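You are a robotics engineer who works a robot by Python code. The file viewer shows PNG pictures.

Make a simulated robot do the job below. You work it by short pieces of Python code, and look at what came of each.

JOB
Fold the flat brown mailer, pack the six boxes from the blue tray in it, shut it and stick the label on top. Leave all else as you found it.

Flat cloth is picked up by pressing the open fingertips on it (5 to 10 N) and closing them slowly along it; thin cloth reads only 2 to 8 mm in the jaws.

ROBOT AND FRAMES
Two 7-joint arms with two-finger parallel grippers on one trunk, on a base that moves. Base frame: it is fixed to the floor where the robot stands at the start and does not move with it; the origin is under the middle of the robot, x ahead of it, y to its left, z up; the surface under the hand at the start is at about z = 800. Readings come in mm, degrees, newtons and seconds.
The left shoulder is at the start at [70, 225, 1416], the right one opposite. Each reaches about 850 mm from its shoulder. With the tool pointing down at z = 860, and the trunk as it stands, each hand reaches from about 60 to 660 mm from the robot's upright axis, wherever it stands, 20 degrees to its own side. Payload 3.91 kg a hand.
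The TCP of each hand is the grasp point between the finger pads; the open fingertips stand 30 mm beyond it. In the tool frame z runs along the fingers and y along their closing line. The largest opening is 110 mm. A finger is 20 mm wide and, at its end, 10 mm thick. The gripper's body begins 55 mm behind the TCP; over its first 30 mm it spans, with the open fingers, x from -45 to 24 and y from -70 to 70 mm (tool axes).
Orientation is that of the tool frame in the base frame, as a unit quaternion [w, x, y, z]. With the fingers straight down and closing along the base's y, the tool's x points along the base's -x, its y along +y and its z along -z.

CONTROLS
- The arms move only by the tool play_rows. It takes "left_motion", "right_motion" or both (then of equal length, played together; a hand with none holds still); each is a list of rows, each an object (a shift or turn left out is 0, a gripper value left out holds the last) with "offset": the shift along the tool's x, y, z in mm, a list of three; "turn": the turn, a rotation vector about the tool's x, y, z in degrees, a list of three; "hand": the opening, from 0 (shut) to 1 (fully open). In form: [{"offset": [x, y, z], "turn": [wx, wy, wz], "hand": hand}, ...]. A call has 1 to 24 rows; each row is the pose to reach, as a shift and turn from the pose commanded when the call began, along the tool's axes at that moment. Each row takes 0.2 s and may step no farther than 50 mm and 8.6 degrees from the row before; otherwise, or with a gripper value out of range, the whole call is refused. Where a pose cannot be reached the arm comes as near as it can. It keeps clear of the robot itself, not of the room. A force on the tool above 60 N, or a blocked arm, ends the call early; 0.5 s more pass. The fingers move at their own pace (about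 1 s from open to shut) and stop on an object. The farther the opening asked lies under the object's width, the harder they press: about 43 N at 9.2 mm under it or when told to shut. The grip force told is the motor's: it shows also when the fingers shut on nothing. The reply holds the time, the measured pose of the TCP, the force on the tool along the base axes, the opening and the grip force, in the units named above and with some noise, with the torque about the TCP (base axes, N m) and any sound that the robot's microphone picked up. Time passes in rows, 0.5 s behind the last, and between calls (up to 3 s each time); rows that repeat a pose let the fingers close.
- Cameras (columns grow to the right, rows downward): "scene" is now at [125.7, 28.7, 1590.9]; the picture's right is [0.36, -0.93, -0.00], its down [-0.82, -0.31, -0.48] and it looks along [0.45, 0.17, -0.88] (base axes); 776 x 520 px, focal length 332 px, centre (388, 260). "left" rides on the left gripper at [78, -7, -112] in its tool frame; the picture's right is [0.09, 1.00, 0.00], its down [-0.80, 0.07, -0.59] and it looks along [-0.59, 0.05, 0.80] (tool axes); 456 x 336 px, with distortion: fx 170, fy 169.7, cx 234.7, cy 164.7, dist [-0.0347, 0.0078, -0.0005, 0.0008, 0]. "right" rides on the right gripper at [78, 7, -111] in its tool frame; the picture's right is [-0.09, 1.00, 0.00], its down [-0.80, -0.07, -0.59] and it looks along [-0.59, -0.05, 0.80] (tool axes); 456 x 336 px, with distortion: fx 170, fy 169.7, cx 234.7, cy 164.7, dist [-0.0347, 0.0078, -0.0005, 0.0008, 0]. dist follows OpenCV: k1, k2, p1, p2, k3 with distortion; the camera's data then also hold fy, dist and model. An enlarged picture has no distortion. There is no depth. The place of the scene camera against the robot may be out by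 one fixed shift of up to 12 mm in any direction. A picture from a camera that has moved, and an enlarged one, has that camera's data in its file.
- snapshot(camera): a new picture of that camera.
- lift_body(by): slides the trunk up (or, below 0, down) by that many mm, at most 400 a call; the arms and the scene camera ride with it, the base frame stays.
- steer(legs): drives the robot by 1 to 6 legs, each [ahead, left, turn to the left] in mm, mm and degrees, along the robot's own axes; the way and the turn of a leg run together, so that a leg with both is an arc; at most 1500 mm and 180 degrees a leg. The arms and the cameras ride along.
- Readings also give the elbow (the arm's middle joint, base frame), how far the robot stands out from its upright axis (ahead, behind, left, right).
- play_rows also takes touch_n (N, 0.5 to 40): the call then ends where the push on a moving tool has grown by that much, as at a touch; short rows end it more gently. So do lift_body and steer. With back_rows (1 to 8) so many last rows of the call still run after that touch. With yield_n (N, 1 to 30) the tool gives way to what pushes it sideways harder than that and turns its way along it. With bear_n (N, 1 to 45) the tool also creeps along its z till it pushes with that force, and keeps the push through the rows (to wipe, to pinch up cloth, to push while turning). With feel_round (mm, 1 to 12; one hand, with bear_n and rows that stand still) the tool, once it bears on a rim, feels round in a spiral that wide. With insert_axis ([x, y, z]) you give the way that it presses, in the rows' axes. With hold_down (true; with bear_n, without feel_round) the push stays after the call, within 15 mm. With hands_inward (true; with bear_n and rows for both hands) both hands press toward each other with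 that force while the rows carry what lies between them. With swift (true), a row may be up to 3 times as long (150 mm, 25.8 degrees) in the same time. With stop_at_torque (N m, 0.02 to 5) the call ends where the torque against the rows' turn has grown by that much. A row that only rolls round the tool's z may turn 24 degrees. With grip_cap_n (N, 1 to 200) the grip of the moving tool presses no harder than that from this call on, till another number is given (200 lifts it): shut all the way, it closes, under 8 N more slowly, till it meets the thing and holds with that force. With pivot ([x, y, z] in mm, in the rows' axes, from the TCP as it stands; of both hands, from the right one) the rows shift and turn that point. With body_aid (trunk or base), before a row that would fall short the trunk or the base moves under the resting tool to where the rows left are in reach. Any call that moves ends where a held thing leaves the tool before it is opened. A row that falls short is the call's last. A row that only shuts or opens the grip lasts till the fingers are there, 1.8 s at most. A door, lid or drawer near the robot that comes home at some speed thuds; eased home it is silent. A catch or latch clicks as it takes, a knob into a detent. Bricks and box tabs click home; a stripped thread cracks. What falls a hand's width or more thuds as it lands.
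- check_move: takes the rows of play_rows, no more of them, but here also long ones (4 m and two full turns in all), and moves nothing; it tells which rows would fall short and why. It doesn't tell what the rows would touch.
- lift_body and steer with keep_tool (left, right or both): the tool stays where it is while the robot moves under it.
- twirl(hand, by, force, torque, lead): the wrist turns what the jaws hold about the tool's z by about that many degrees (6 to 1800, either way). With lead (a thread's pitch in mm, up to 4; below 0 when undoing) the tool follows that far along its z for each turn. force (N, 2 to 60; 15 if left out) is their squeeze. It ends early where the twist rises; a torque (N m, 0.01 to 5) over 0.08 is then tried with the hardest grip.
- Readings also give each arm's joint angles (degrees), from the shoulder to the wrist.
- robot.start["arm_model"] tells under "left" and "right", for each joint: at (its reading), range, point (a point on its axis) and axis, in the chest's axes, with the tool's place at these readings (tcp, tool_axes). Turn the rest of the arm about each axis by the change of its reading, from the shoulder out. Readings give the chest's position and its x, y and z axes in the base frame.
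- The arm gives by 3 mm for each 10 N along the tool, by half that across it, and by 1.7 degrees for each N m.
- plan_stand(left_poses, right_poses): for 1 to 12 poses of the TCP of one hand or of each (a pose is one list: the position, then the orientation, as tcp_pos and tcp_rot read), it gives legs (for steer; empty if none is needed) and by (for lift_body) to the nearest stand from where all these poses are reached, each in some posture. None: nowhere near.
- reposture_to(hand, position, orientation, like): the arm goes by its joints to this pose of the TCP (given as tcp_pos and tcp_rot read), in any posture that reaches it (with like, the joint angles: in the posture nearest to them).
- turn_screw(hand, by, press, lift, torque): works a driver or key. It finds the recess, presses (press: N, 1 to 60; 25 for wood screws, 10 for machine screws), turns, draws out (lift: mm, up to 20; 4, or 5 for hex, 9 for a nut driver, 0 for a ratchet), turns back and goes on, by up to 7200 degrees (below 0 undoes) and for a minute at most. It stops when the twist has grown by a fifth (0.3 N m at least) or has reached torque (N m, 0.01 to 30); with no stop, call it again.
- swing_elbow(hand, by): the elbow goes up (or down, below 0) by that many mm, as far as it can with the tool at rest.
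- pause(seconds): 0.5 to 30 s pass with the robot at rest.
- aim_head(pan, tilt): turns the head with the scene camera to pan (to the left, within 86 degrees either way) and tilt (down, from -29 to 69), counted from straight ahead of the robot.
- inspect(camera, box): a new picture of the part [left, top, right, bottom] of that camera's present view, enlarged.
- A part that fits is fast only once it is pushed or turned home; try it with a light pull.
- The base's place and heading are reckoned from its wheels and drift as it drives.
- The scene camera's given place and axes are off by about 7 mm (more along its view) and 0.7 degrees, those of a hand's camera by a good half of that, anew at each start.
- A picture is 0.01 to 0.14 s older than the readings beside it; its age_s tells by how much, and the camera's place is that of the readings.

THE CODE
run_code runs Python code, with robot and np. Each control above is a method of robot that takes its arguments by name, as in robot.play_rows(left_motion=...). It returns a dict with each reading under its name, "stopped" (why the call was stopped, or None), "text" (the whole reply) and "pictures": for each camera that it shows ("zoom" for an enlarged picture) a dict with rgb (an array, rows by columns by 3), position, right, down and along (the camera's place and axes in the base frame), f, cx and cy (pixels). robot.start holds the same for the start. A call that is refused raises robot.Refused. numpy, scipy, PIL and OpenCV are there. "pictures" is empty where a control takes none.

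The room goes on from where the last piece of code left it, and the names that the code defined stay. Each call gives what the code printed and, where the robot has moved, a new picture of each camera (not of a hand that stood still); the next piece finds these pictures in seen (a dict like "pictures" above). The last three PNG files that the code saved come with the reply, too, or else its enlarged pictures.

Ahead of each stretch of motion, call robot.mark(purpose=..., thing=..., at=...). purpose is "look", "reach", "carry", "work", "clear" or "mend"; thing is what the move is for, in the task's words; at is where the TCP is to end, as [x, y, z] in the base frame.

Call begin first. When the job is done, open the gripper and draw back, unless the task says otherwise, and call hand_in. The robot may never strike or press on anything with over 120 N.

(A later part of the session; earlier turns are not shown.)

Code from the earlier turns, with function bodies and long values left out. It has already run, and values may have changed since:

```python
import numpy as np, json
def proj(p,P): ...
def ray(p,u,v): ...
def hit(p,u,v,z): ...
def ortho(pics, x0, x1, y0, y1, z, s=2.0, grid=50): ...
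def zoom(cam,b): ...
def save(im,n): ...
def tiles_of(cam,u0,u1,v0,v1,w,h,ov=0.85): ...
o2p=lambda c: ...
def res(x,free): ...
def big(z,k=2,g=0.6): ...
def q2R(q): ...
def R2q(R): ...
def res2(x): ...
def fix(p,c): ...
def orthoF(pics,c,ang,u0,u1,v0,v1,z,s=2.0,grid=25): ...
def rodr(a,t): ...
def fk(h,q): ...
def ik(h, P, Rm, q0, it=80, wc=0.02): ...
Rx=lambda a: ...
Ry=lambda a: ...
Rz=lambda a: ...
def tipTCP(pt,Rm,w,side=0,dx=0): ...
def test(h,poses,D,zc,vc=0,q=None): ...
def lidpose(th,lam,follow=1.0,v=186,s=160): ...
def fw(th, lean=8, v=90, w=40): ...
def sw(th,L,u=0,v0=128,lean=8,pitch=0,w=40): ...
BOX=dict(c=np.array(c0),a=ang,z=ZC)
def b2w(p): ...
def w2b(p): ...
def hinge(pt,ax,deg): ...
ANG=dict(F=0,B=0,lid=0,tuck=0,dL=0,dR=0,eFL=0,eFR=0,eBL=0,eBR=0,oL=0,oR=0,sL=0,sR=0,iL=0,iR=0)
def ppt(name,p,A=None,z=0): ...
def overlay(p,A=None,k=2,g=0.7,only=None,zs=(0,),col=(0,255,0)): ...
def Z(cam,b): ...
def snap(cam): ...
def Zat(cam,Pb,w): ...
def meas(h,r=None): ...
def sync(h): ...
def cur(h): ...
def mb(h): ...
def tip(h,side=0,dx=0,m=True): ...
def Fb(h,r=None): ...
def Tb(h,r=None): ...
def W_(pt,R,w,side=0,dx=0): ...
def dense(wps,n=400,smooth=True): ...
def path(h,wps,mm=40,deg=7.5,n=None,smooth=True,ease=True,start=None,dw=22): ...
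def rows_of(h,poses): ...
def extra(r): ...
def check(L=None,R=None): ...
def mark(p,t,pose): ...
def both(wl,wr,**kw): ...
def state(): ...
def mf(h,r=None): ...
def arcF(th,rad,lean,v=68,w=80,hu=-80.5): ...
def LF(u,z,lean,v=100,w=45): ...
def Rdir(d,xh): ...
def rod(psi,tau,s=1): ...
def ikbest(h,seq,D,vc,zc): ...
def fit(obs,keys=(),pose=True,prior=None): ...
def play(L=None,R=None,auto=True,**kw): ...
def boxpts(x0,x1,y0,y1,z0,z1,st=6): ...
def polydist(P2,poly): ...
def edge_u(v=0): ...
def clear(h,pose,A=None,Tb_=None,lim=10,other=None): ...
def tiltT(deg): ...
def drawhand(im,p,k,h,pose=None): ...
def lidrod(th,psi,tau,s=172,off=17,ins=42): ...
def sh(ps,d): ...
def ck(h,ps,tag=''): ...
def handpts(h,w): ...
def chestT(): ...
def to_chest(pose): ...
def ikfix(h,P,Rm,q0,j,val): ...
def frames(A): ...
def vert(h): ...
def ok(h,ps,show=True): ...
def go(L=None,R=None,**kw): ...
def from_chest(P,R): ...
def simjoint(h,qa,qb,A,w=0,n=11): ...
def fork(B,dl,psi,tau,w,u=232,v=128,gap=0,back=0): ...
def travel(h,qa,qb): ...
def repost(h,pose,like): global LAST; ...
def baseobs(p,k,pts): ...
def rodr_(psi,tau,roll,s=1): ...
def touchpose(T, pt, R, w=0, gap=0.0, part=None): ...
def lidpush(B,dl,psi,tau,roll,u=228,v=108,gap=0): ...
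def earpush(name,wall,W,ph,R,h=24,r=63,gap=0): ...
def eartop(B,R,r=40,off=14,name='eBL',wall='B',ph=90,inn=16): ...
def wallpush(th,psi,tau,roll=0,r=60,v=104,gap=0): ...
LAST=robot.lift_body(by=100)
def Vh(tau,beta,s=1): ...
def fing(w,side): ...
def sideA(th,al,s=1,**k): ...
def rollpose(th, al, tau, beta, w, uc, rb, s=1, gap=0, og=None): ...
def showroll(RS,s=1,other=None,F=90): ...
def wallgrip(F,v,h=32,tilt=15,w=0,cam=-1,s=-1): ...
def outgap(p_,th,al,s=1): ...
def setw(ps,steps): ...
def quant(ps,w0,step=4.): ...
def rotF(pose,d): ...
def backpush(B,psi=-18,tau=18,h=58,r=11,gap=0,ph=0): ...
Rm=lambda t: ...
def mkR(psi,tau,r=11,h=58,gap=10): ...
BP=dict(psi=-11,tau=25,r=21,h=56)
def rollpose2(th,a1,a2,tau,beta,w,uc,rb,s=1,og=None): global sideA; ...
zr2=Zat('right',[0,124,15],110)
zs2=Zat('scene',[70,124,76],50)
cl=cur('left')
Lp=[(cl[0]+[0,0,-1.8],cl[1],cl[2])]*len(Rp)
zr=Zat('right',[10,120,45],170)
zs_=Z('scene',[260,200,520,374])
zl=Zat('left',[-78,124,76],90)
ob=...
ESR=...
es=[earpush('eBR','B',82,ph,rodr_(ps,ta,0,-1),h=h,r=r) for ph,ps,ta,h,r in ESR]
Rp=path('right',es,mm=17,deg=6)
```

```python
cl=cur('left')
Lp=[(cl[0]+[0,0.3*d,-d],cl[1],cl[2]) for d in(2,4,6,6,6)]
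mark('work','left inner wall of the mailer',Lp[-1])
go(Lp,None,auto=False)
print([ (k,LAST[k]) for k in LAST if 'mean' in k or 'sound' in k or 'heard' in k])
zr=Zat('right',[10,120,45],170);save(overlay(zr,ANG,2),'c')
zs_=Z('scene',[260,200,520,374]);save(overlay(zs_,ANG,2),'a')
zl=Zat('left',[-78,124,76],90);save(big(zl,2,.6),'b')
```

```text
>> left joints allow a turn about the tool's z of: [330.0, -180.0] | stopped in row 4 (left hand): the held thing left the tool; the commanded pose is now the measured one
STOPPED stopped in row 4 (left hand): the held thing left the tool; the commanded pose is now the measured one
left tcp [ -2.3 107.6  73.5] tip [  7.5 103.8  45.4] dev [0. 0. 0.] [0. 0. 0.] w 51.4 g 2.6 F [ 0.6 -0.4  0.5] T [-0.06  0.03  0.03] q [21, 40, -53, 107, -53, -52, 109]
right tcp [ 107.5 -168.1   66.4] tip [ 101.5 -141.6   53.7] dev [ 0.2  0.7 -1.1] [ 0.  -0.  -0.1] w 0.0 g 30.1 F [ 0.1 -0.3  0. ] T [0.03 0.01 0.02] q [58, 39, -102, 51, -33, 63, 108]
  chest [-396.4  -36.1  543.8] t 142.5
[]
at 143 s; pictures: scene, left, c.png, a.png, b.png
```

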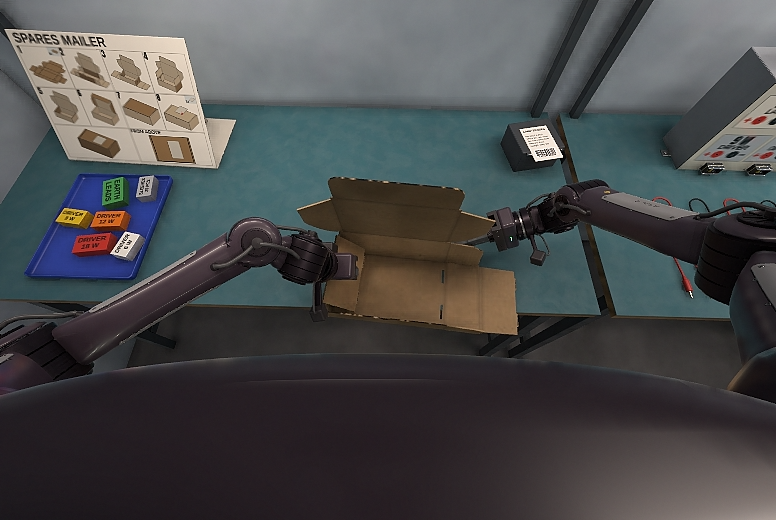

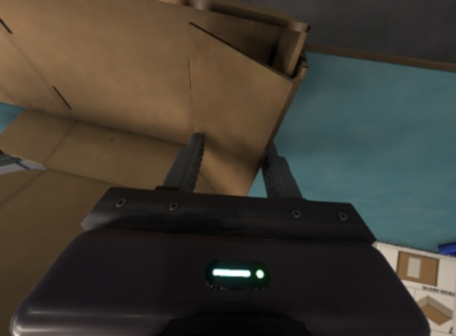

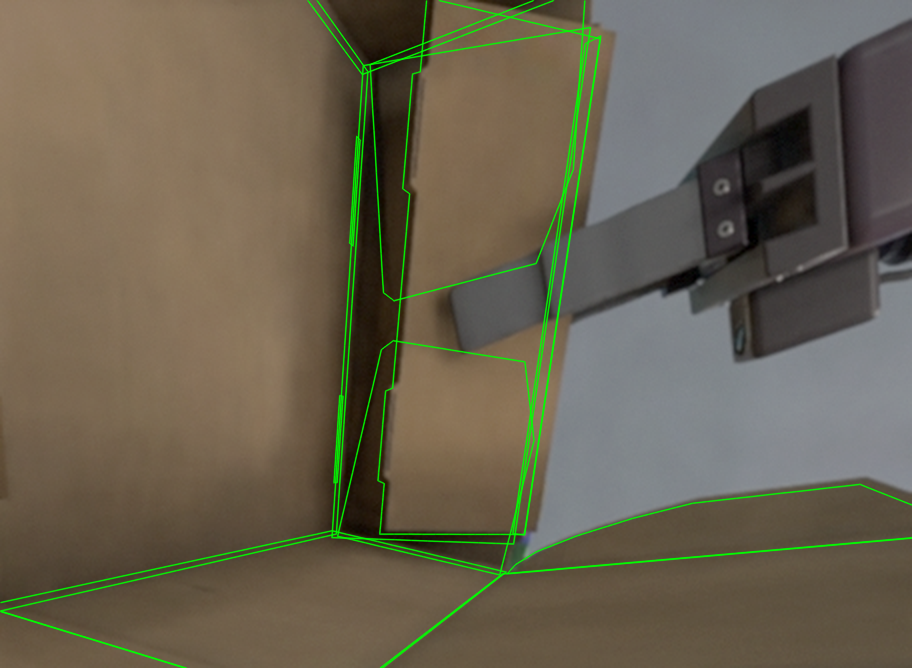

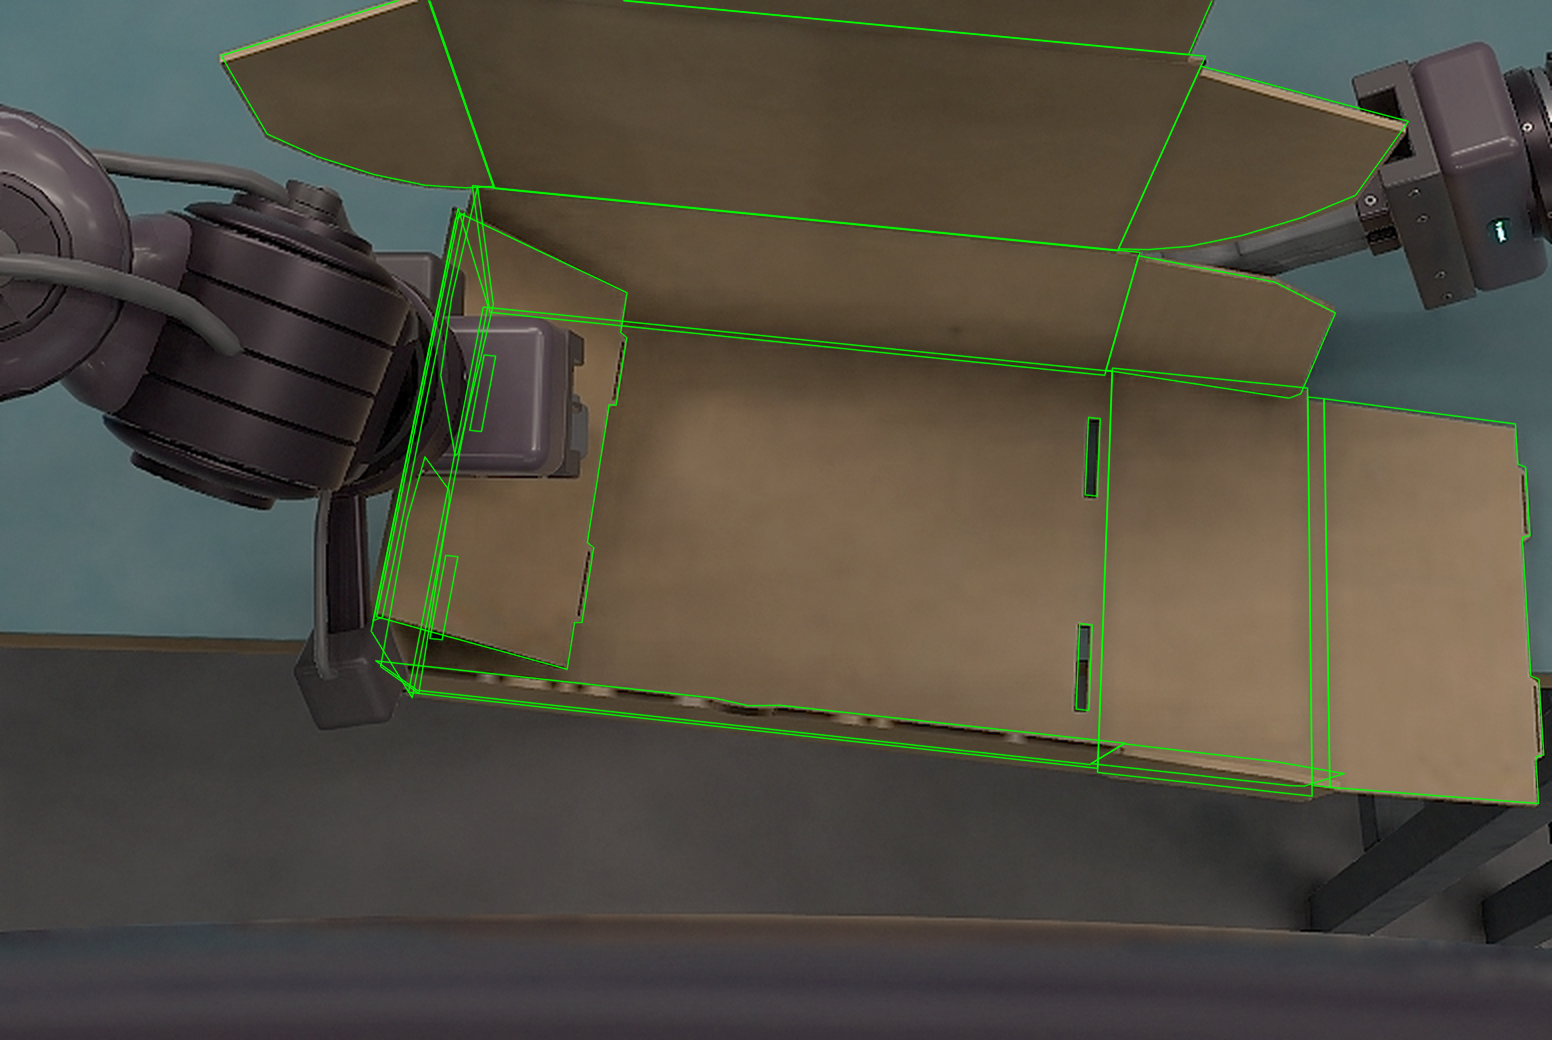

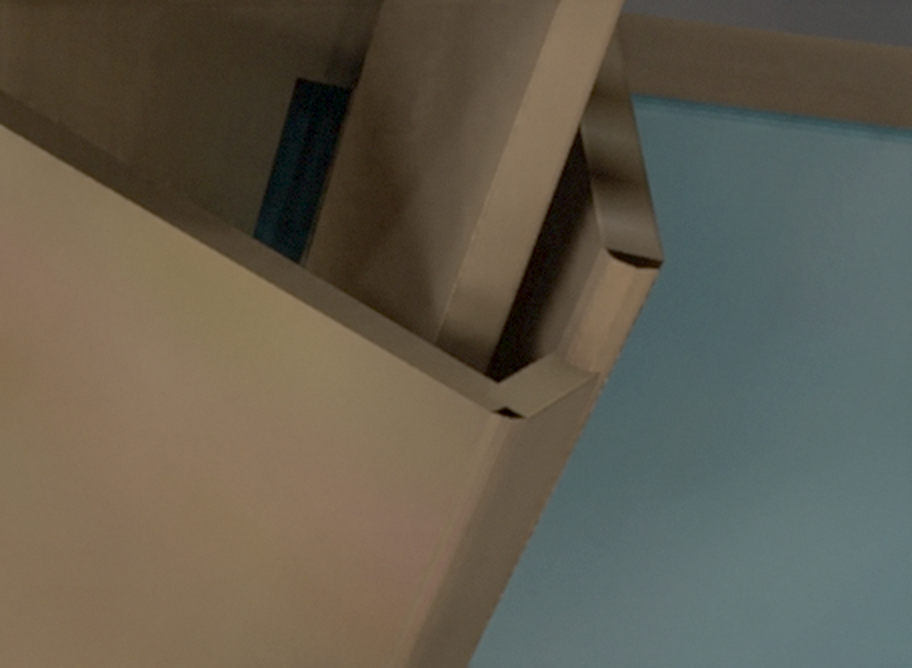

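```python
sync('left');cl=cur('left')
tg=rollpose2(90,55,90,88,17,40,3,54,og=0.3);print(tg[0],tg[2],cl[0],cl[2])
ws=[(tg[0],tg[1],tg[2])]
Lp=path('left',ws,n=3,ease=False)
Lp=[(p_[0],p_[1],w) for p_,w in zip(Lp,(47,43,39))];Lp+=[Lp[-1]]*2
mark('work','left inner wall of the mailer',Lp[-1])
go(Lp,None,auto=False,grip_cap_n=18)
print([ (k,LAST[k]) for k in LAST if 'mean' in k or 'sound' in k or 'heard' in k])
zr=Zat('right',[10,120,45],170);save(overlay(zr,ANG,2),'c')
zs_=Z('scene',[260,200,520,374]);save(overlay(zs_,ANG,2),'a')
zl=Zat('left',[-78,124,76],130);save(big(zl,2,.6),'b')
```

```text
[ -5.77115114 111.03688606  66.22820338] 40.757602094710805 [ -2.26237266 107.55094202  73.5       ] 50.4
  >> left joints allow a turn about the tool's z of: [340.0, -210.0]
left tcp [ -3.2 109.7  72.5] tip [  6.  108.6  44. ] dev [ 2.6 -1.4  6.3] [-0.3 -0.9  0.2] w 42.2 g 12.7 F [ 5.6 -2.5  9.7] T [-0.08 -0.15 -0.04] q [23, 37, -54, 105, -60, -58, 111]
right tcp [ 107.4 -168.6   66. ] tip [ 101.4 -142.    53.3] dev [ 0.1  0.2 -1.5] [ 0.1 -0.1 -0.1] w 0.0 g 29.5 F [0.6 0.2 0. ] T [0.01 0.   0.02] q [58, 38, -102, 51, -33, 63, 108]
  chest [-397.6  -36.7  543.3] t 143.9
[('left_mean force', [2.46, -4.34, 9.4]), ('right_mean force', [0.0, -0.01, -0.32])]
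at 144 s; pictures: scene, left, c.png, a.png, b.png
```

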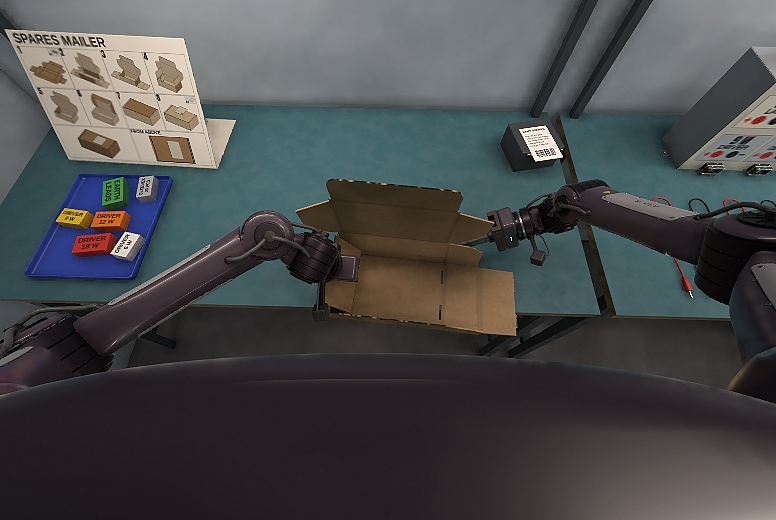

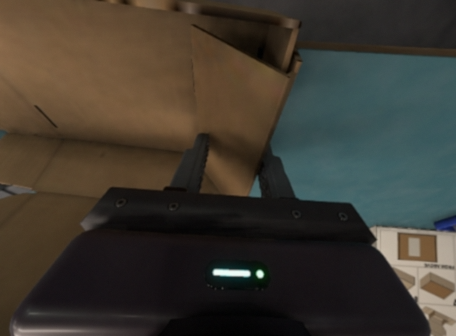

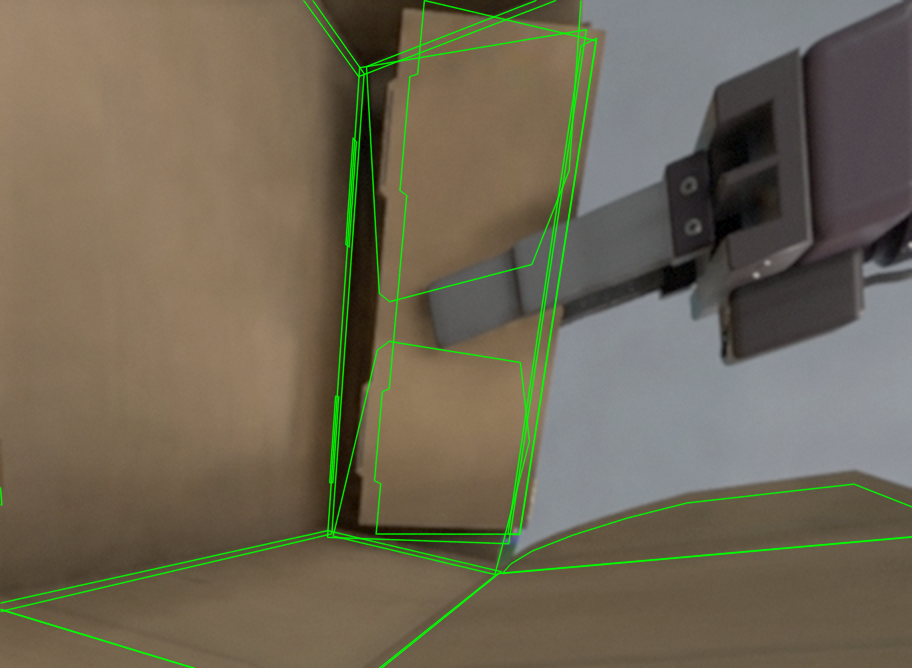

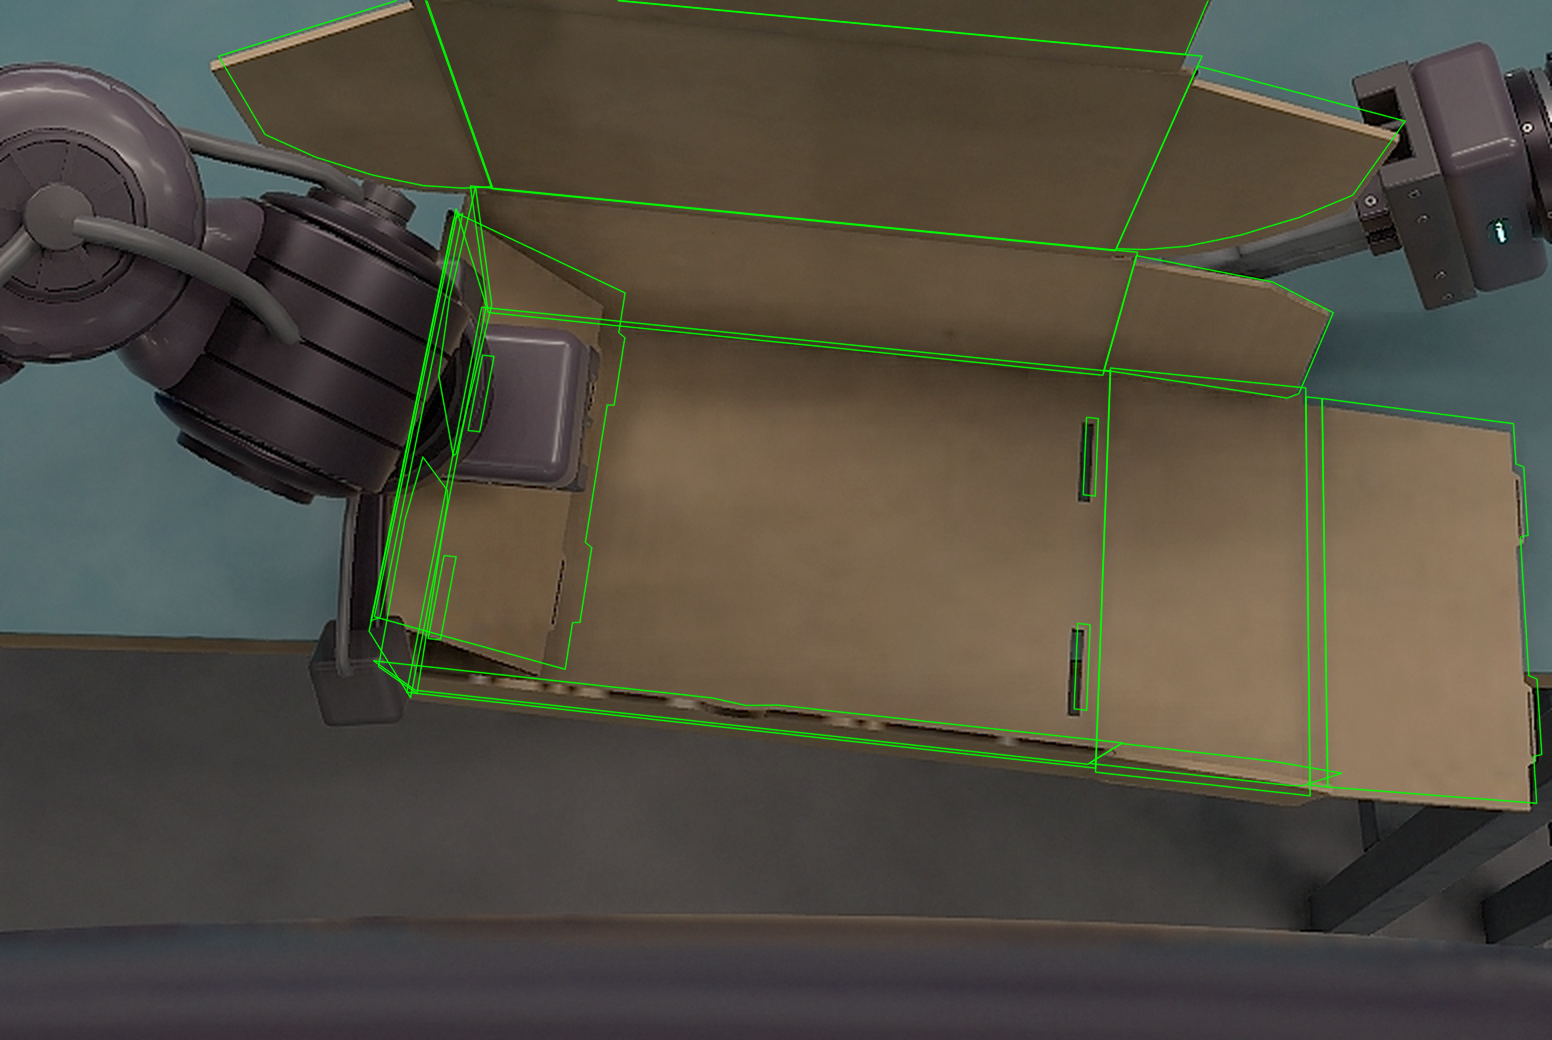

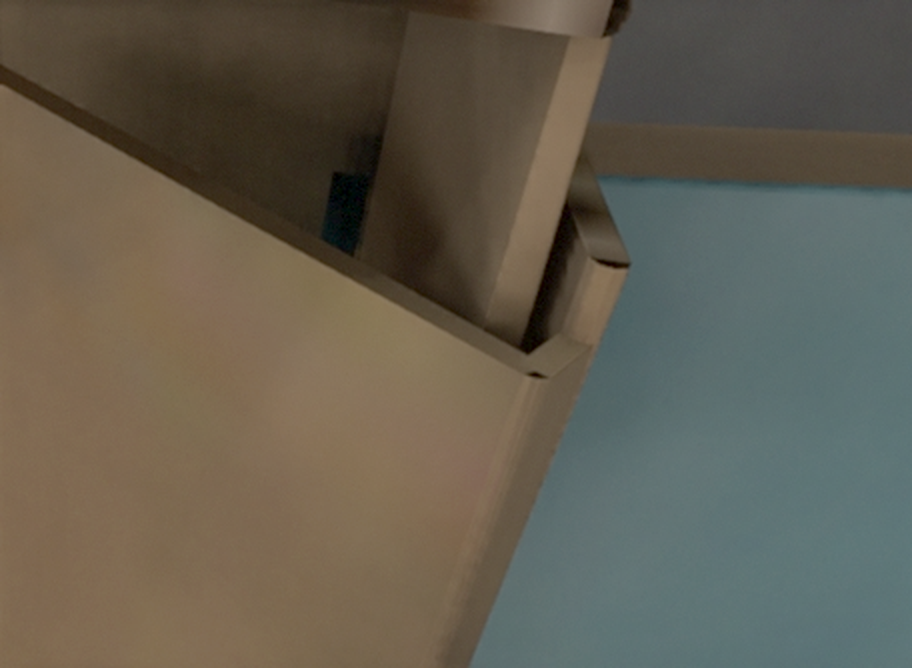

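```python
BOX['c']=BOX['c']+Rz(BOX['a'])[:2,:2]@np.array([-1.6,1.8]);BOX['a']-=0.25
cl=cur('left');Rv=Vh(90,17)
P1=np.array([-3,130.3-27/2,cl[0][2]])
print(cl[0],P1)
Lp=path('left',[(P1,Rv,27)],n=4,ease=False)
Lp=[(p_[0],p_[1],w) for p_,w in zip(Lp,(35,31,27,23))];Lp+=[Lp[-1]]*3
mark('work','left inner wall of the mailer',Lp[-1])
go(Lp,None,auto=False,grip_cap_n=28)
print([ (k,LAST[k]) for k in LAST if 'mean' in k or 'sound' in k or 'heard' in k])
zr=Zat('right',[10,120,45],170);save(overlay(zr,ANG,2),'c')
zs_=Z('scene',[260,200,520,374]);save(overlay(zs_,ANG,2),'a')
zl=Zat('left',[-78,124,76],130);save(big(zl,2,.6),'b')
```

```text
[ -4.64774575 109.21764618  66.22820338] [ -3.         116.8         66.22820338]
  >> left joints allow a turn about the tool's z of: [340.0, -210.0]
left tcp [ -2.4 113.5  71.7] tip [  6.6 113.1  43.1] dev [ 0.6 -3.3  5.5] [-0.9 -0.5  0. ] w 33.5 g 18.2 F [ 1.5 -3.4 10.7] T [-0.33  0.15 -0.01] q [23, 37, -53, 104, -61, -59, 111]
right tcp [ 109.4 -169.8   66.5] tip [ 103.3 -143.3   53.8] dev [-0.3  0.3 -1. ] [ 0.1 -0.1 -0.1] w 0.0 g 30.1 F [-0.4  0.   1.2] T [-0.01 -0.    0.  ] q [58, 38, -102, 50, -33, 64, 108]
  chest [-396.7  -41.3  542.7] t 145.3
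[('left_mean force', [-1.77, -4.34, 8.53]), ('right_mean force', [-0.31, -0.25, -0.15])]
at 147 s; pictures: scene, left, c.png, a.png, b.png
```

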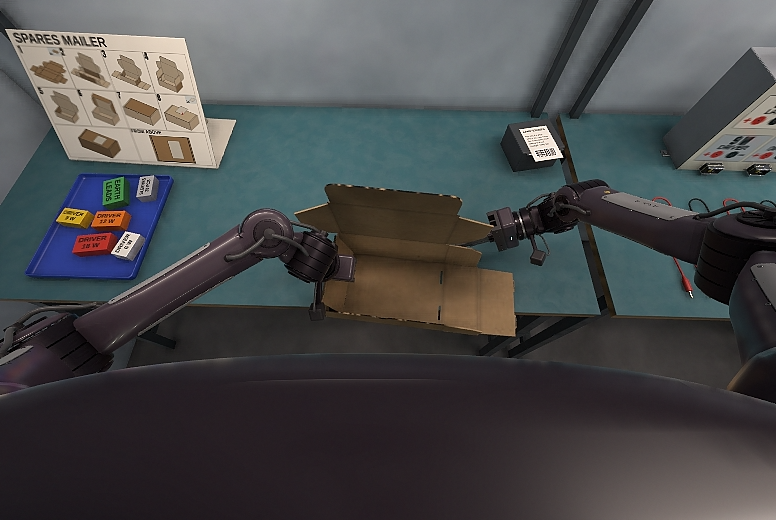

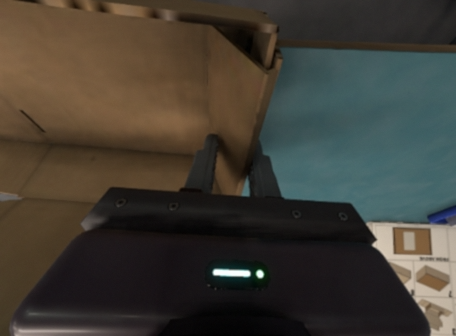

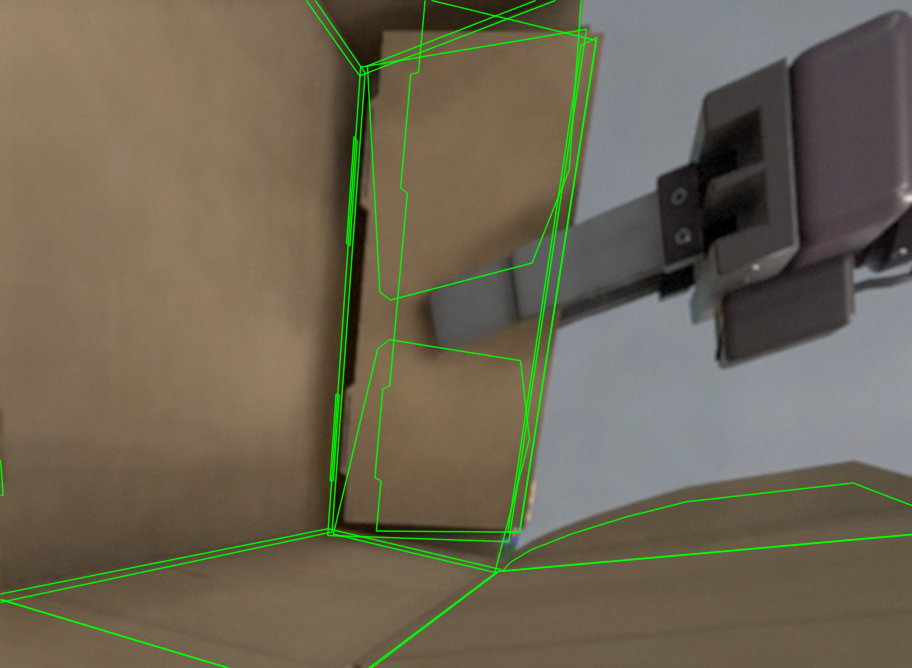

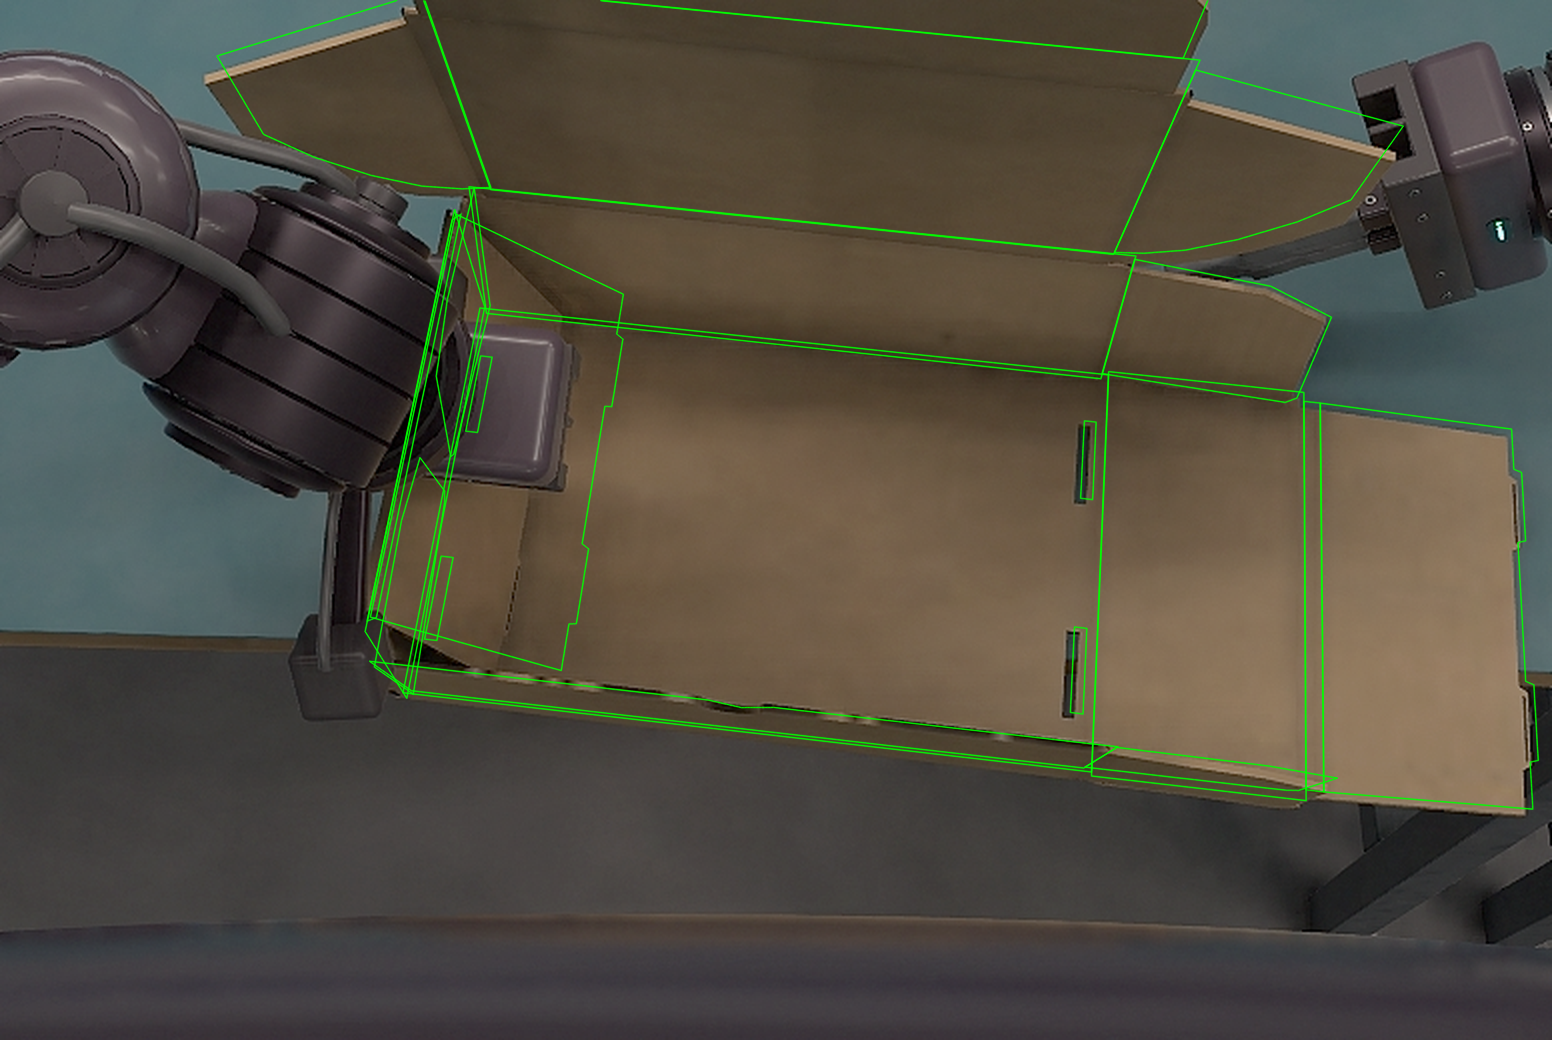

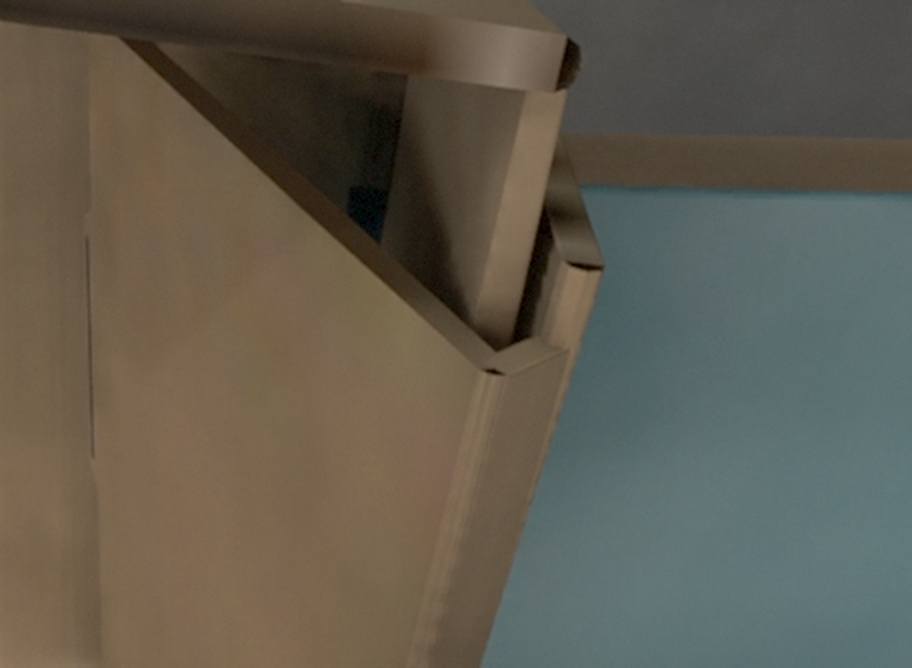

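```python
BOX['c']=BOX['c']+Rz(BOX['a'])[:2,:2]@np.array([-1.0,1.7]);BOX['a']-=0.1
cl=cur('left')
P1=np.array([cl[0][0],122.5,cl[0][2]])
Lp=path('left',[(P1,cl[1],27)],n=8,ease=False)
Lp=[(p_[0],p_[1],w) for p_,w in zip(Lp,(19,15,11,7,0,0,0,0))];Lp+=[Lp[-1]]*4
mark('work','left inner wall of the mailer',Lp[-1])
go(Lp,None,auto=False,grip_cap_n=36)
print([ (k,LAST[k]) for k in LAST if 'mean' in k]);print(LAST['text'].split('head pan')[1])
zr=Zat('right',[10,120,45],170);save(overlay(zr,ANG,2),'c')
zs_=Z('scene',[260,200,520,374]);save(overlay(zs_,ANG,2),'a')
zl=Zat('left',[-70,124,60],130);save(big(zl,2,.6),'b')
```

```text
>> left joints allow a turn about the tool's z of: [330.0, -210.0]
left tcp [ -2.1 123.7  67.6] tip [  6.9 123.9  39. ] dev [0.1 1.2 1.4] [ 0.3 -0.5  0.2] w 8.1 g 34.5 F [-1.4  1.5  4.6] T [-0.01 -0.09 -0.03] q [23, 38, -53, 104, -61, -59, 111]
right tcp [ 111.6 -170.9   66.6] tip [ 105.4 -144.4   53.9] dev [ 0.6  0.7 -0.9] [ 0.1 -0.1 -0.1] w 0.0 g 29.8 F [-0.6 -0.4  0. ] T [0.01 0.   0.03] q [58, 38, -102, 51, -33, 63, 108]
  chest [-394.8  -42.7  542.6] t 150.6
[('left_mean force', [1.16, 0.18, 4.13]), ('right_mean force', [0.02, -0.14, 0.03])]
, tilt: [-0.1, 64.0]
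at 151 s; pictures: scene, left, c.png, a.png, b.png
```

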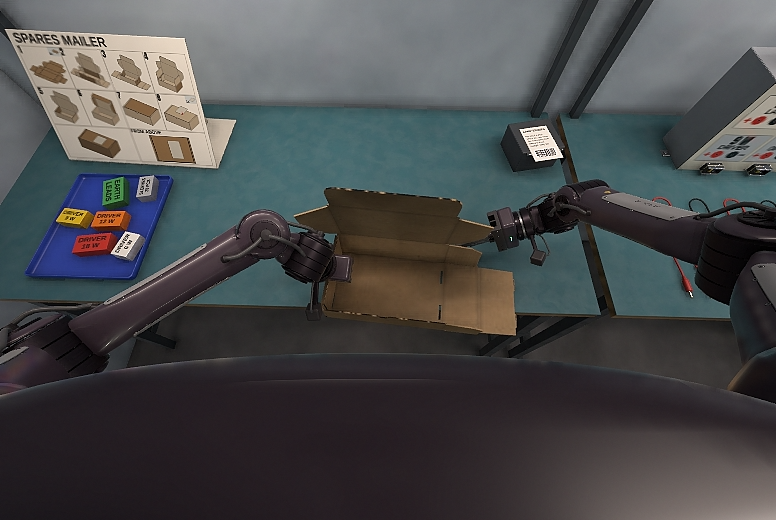

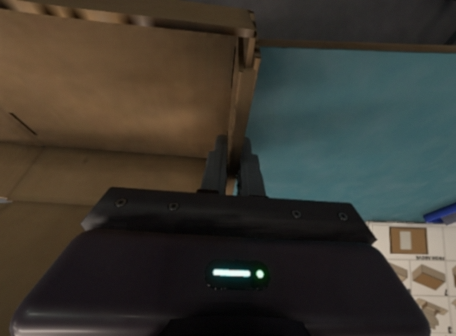

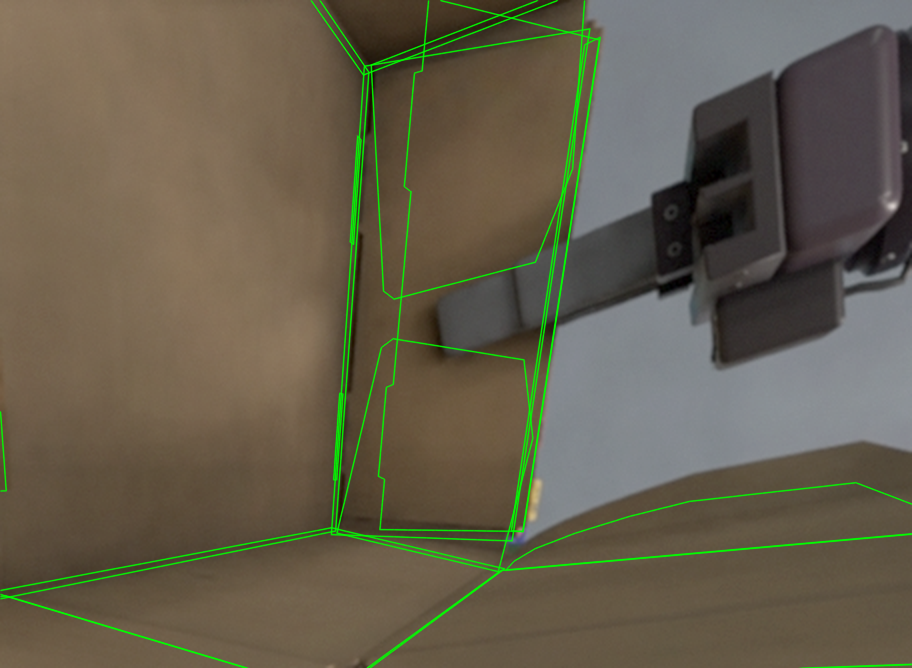

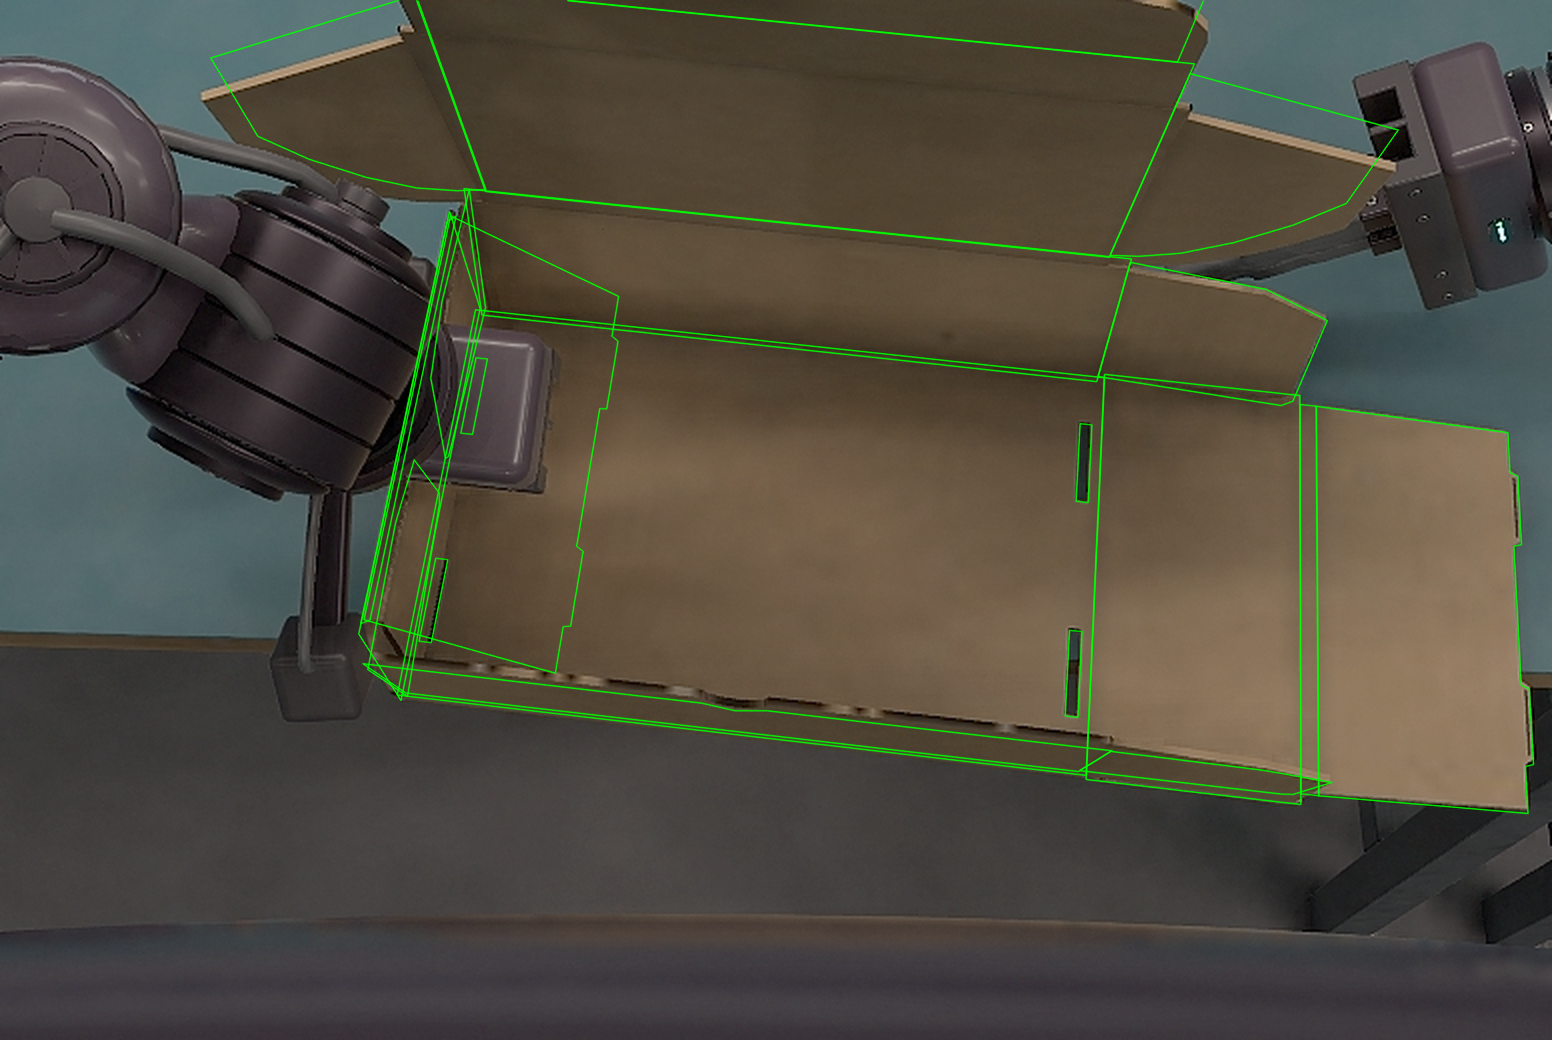

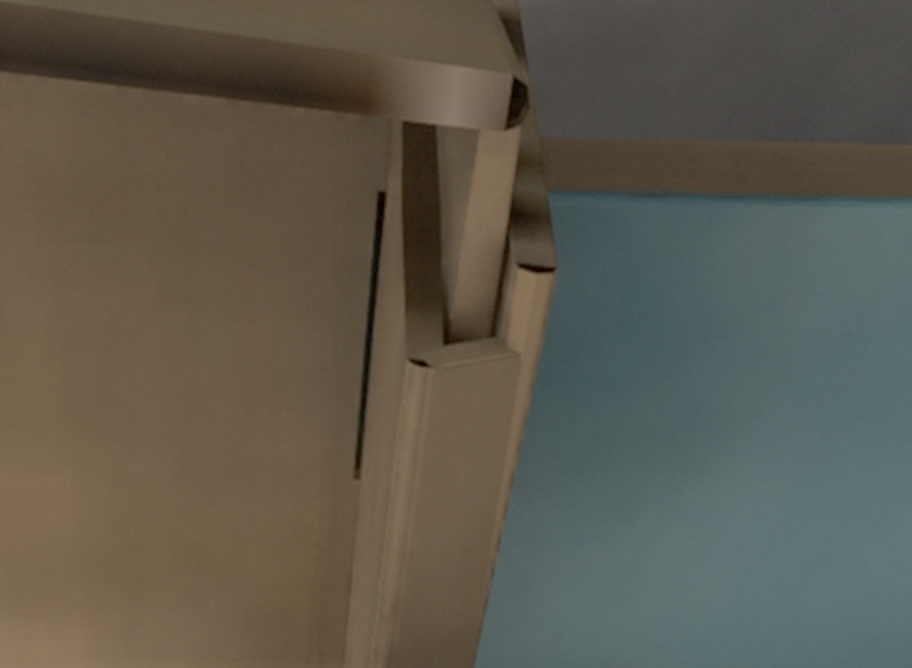

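```python
ANG.update(F=83.5,B=83.5,oL=90,sL=72,iL=108)
sync('left');cl=cur('left')
vm=cl[0][1]
tgt=W_((12,vm+0.3,7),Vh(90,21),13)
Lp=[(cl[0]+[0,0,0.0],cl[1],13)]+path('left',[tgt],n=6,ease=False,start=(cl[0],cl[1],13))
print(clear('left',tgt,ANG,lim=8))
mark('work','left inner wall of the mailer',Lp[-1])
go(Lp,None,auto=False,touch_n=14)
print(LAST['text'].split('head pan')[1])
zr=Zat('right',[0,124,45],130);save(big(zr,2,.55),'c')
zl=Zat('left',[-60,124,60],200);save(big(zl,2,.6),'b')
```

```text
f+/base:4 f+/eBL:3 f+/eFL:3 f+/oL:0 f+/sL:2 f+/iL:7 f+/table:6 f-/base:3 f-/eBL:7 f-/eFL:7 f-/sL:4 f-/iL:3 f-/table:6 body/eFL:1 body/oL:0 body/sL:-1 body/iL:-0
  >> left joints allow a turn about the tool's z of: [330.0, -190.0]
left tcp [  0.6 123.3  38.5] tip [ 11.2 123.3  10.4] dev [-0.6 -0.7  3.5] [-0.   0.3  0. ] w 13.8 g 3.5 F [-3.5  2.8 13.6] T [0.14 0.12 0.1 ] q [23, 41, -62, 102, -41, -57, 99]
right tcp [ 110.9 -170.6   67. ] tip [ 104.8 -144.1   54.3] dev [-0.   1.  -0.5] [ 0.1 -0.1 -0.1] w 0.0 g 29.5 F [-0.6 -0.9 -0.3] T [0.01 0.03 0.01] q [58, 38, -102, 50, -33, 64, 108]
  chest [-396.1  -42.   542.3] t 153.4
, tilt: [-0.1, 64.0]
at 153 s; pictures: scene, left, c.png, b.png
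```

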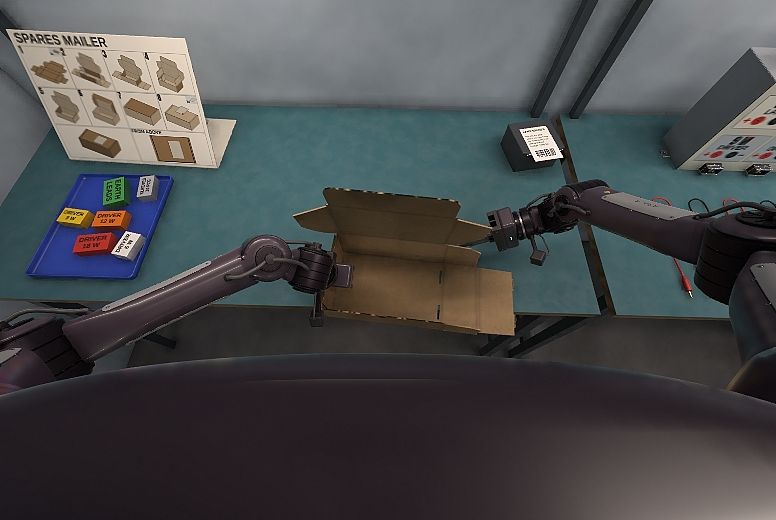

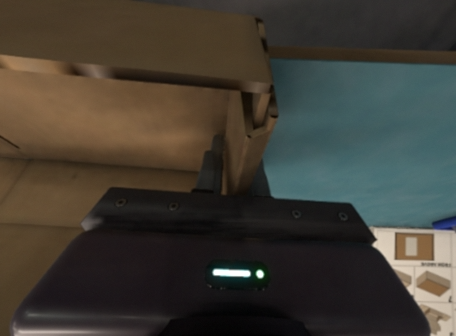

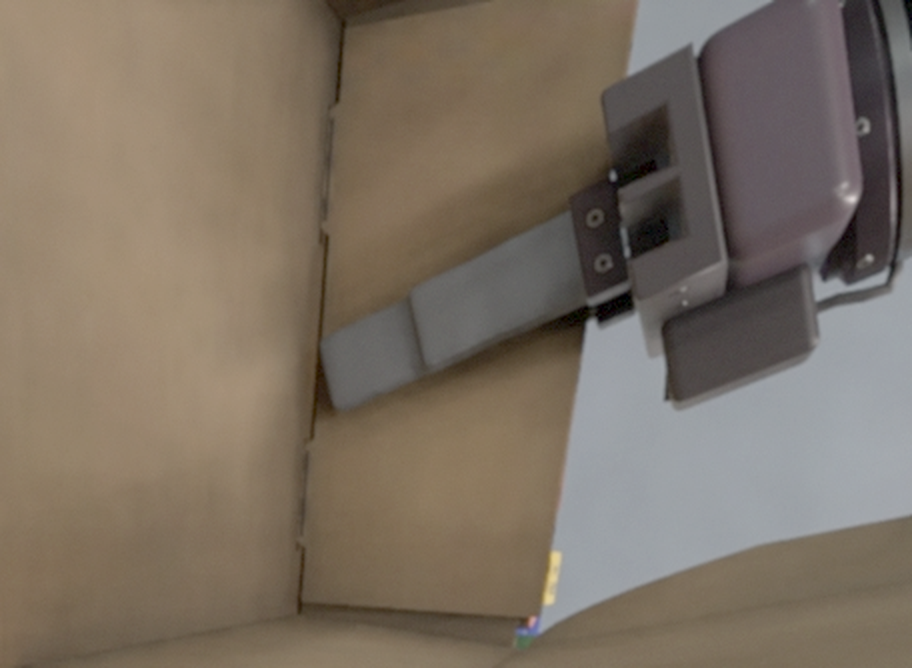

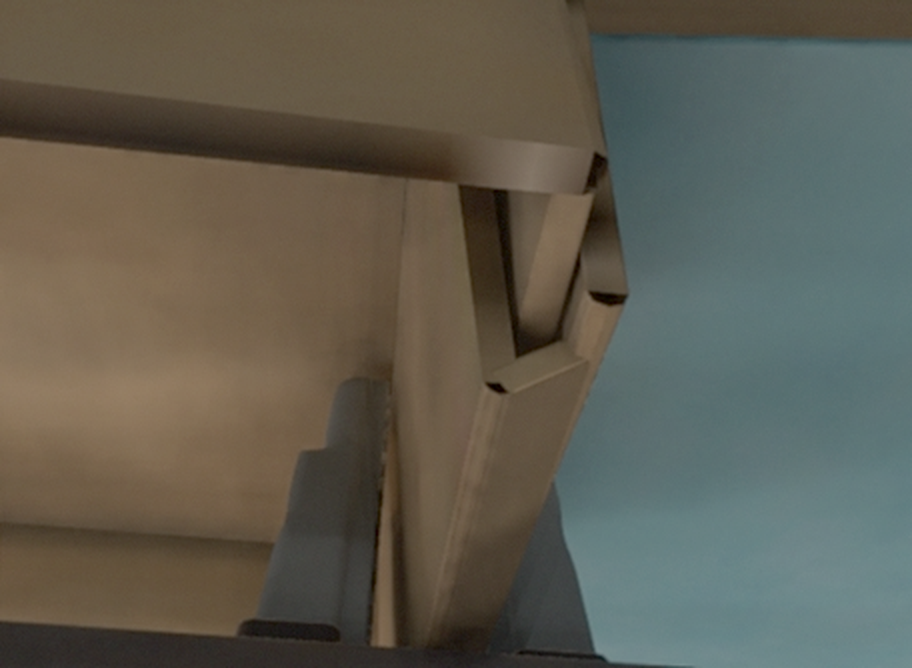

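```python
cl=cur('left')
Lp=[(cl[0]+[0,0.3,0],cl[1],0)]*3+[(cl[0]+[0,0.3,-d],cl[1],0) for d in(1.5,3,4.5,4.5,4.5)]
mark('work','left inner wall of the mailer',Lp[-1])
go(Lp,None,auto=False,grip_cap_n=22)
print(LAST['text'].split('head pan')[1],[ (k,LAST[k]) for k in LAST if 'mean' in k])
zr=Zat('right',[0,124,45],130);save(big(zr,2,.55),'c')
zl=Zat('left',[-60,124,60],200);save(big(zl,2,.6),'b')
```

```text
>> left joints allow a turn about the tool's z of: [330.0, -190.0]
left tcp [  0.2 124.9  35.9] tip [ 10.6 124.9   7.8] dev [-1.1  0.6  5.4] [ 0.   0.6 -0.3] w 9.0 g 20.8 F [-3.4  4.5 18.5] T [ 0.18 -0.36 -0.13] q [23, 40, -62, 102, -42, -56, 98]
right tcp [ 110.  -170.1   65.8] tip [ 103.9 -143.6   53.1] dev [-1.   1.5 -1.7] [-0.  -0.1 -0.1] w 0.0 g 29.9 F [ 0.6 -0.5 -0.3] T [-0.03  0.01 -0.03] q [58, 38, -102, 50, -33, 64, 108]
  chest [-396.8  -41.6  542.7] t 155.8
, tilt: [-0.1, 64.0] [('left_mean force', [-2.06, 7.42, 22.89]), ('right_mean force', [-0.13, -0.14, 0.61])]
at 156 s; pictures: scene, left, c.png, b.png
```

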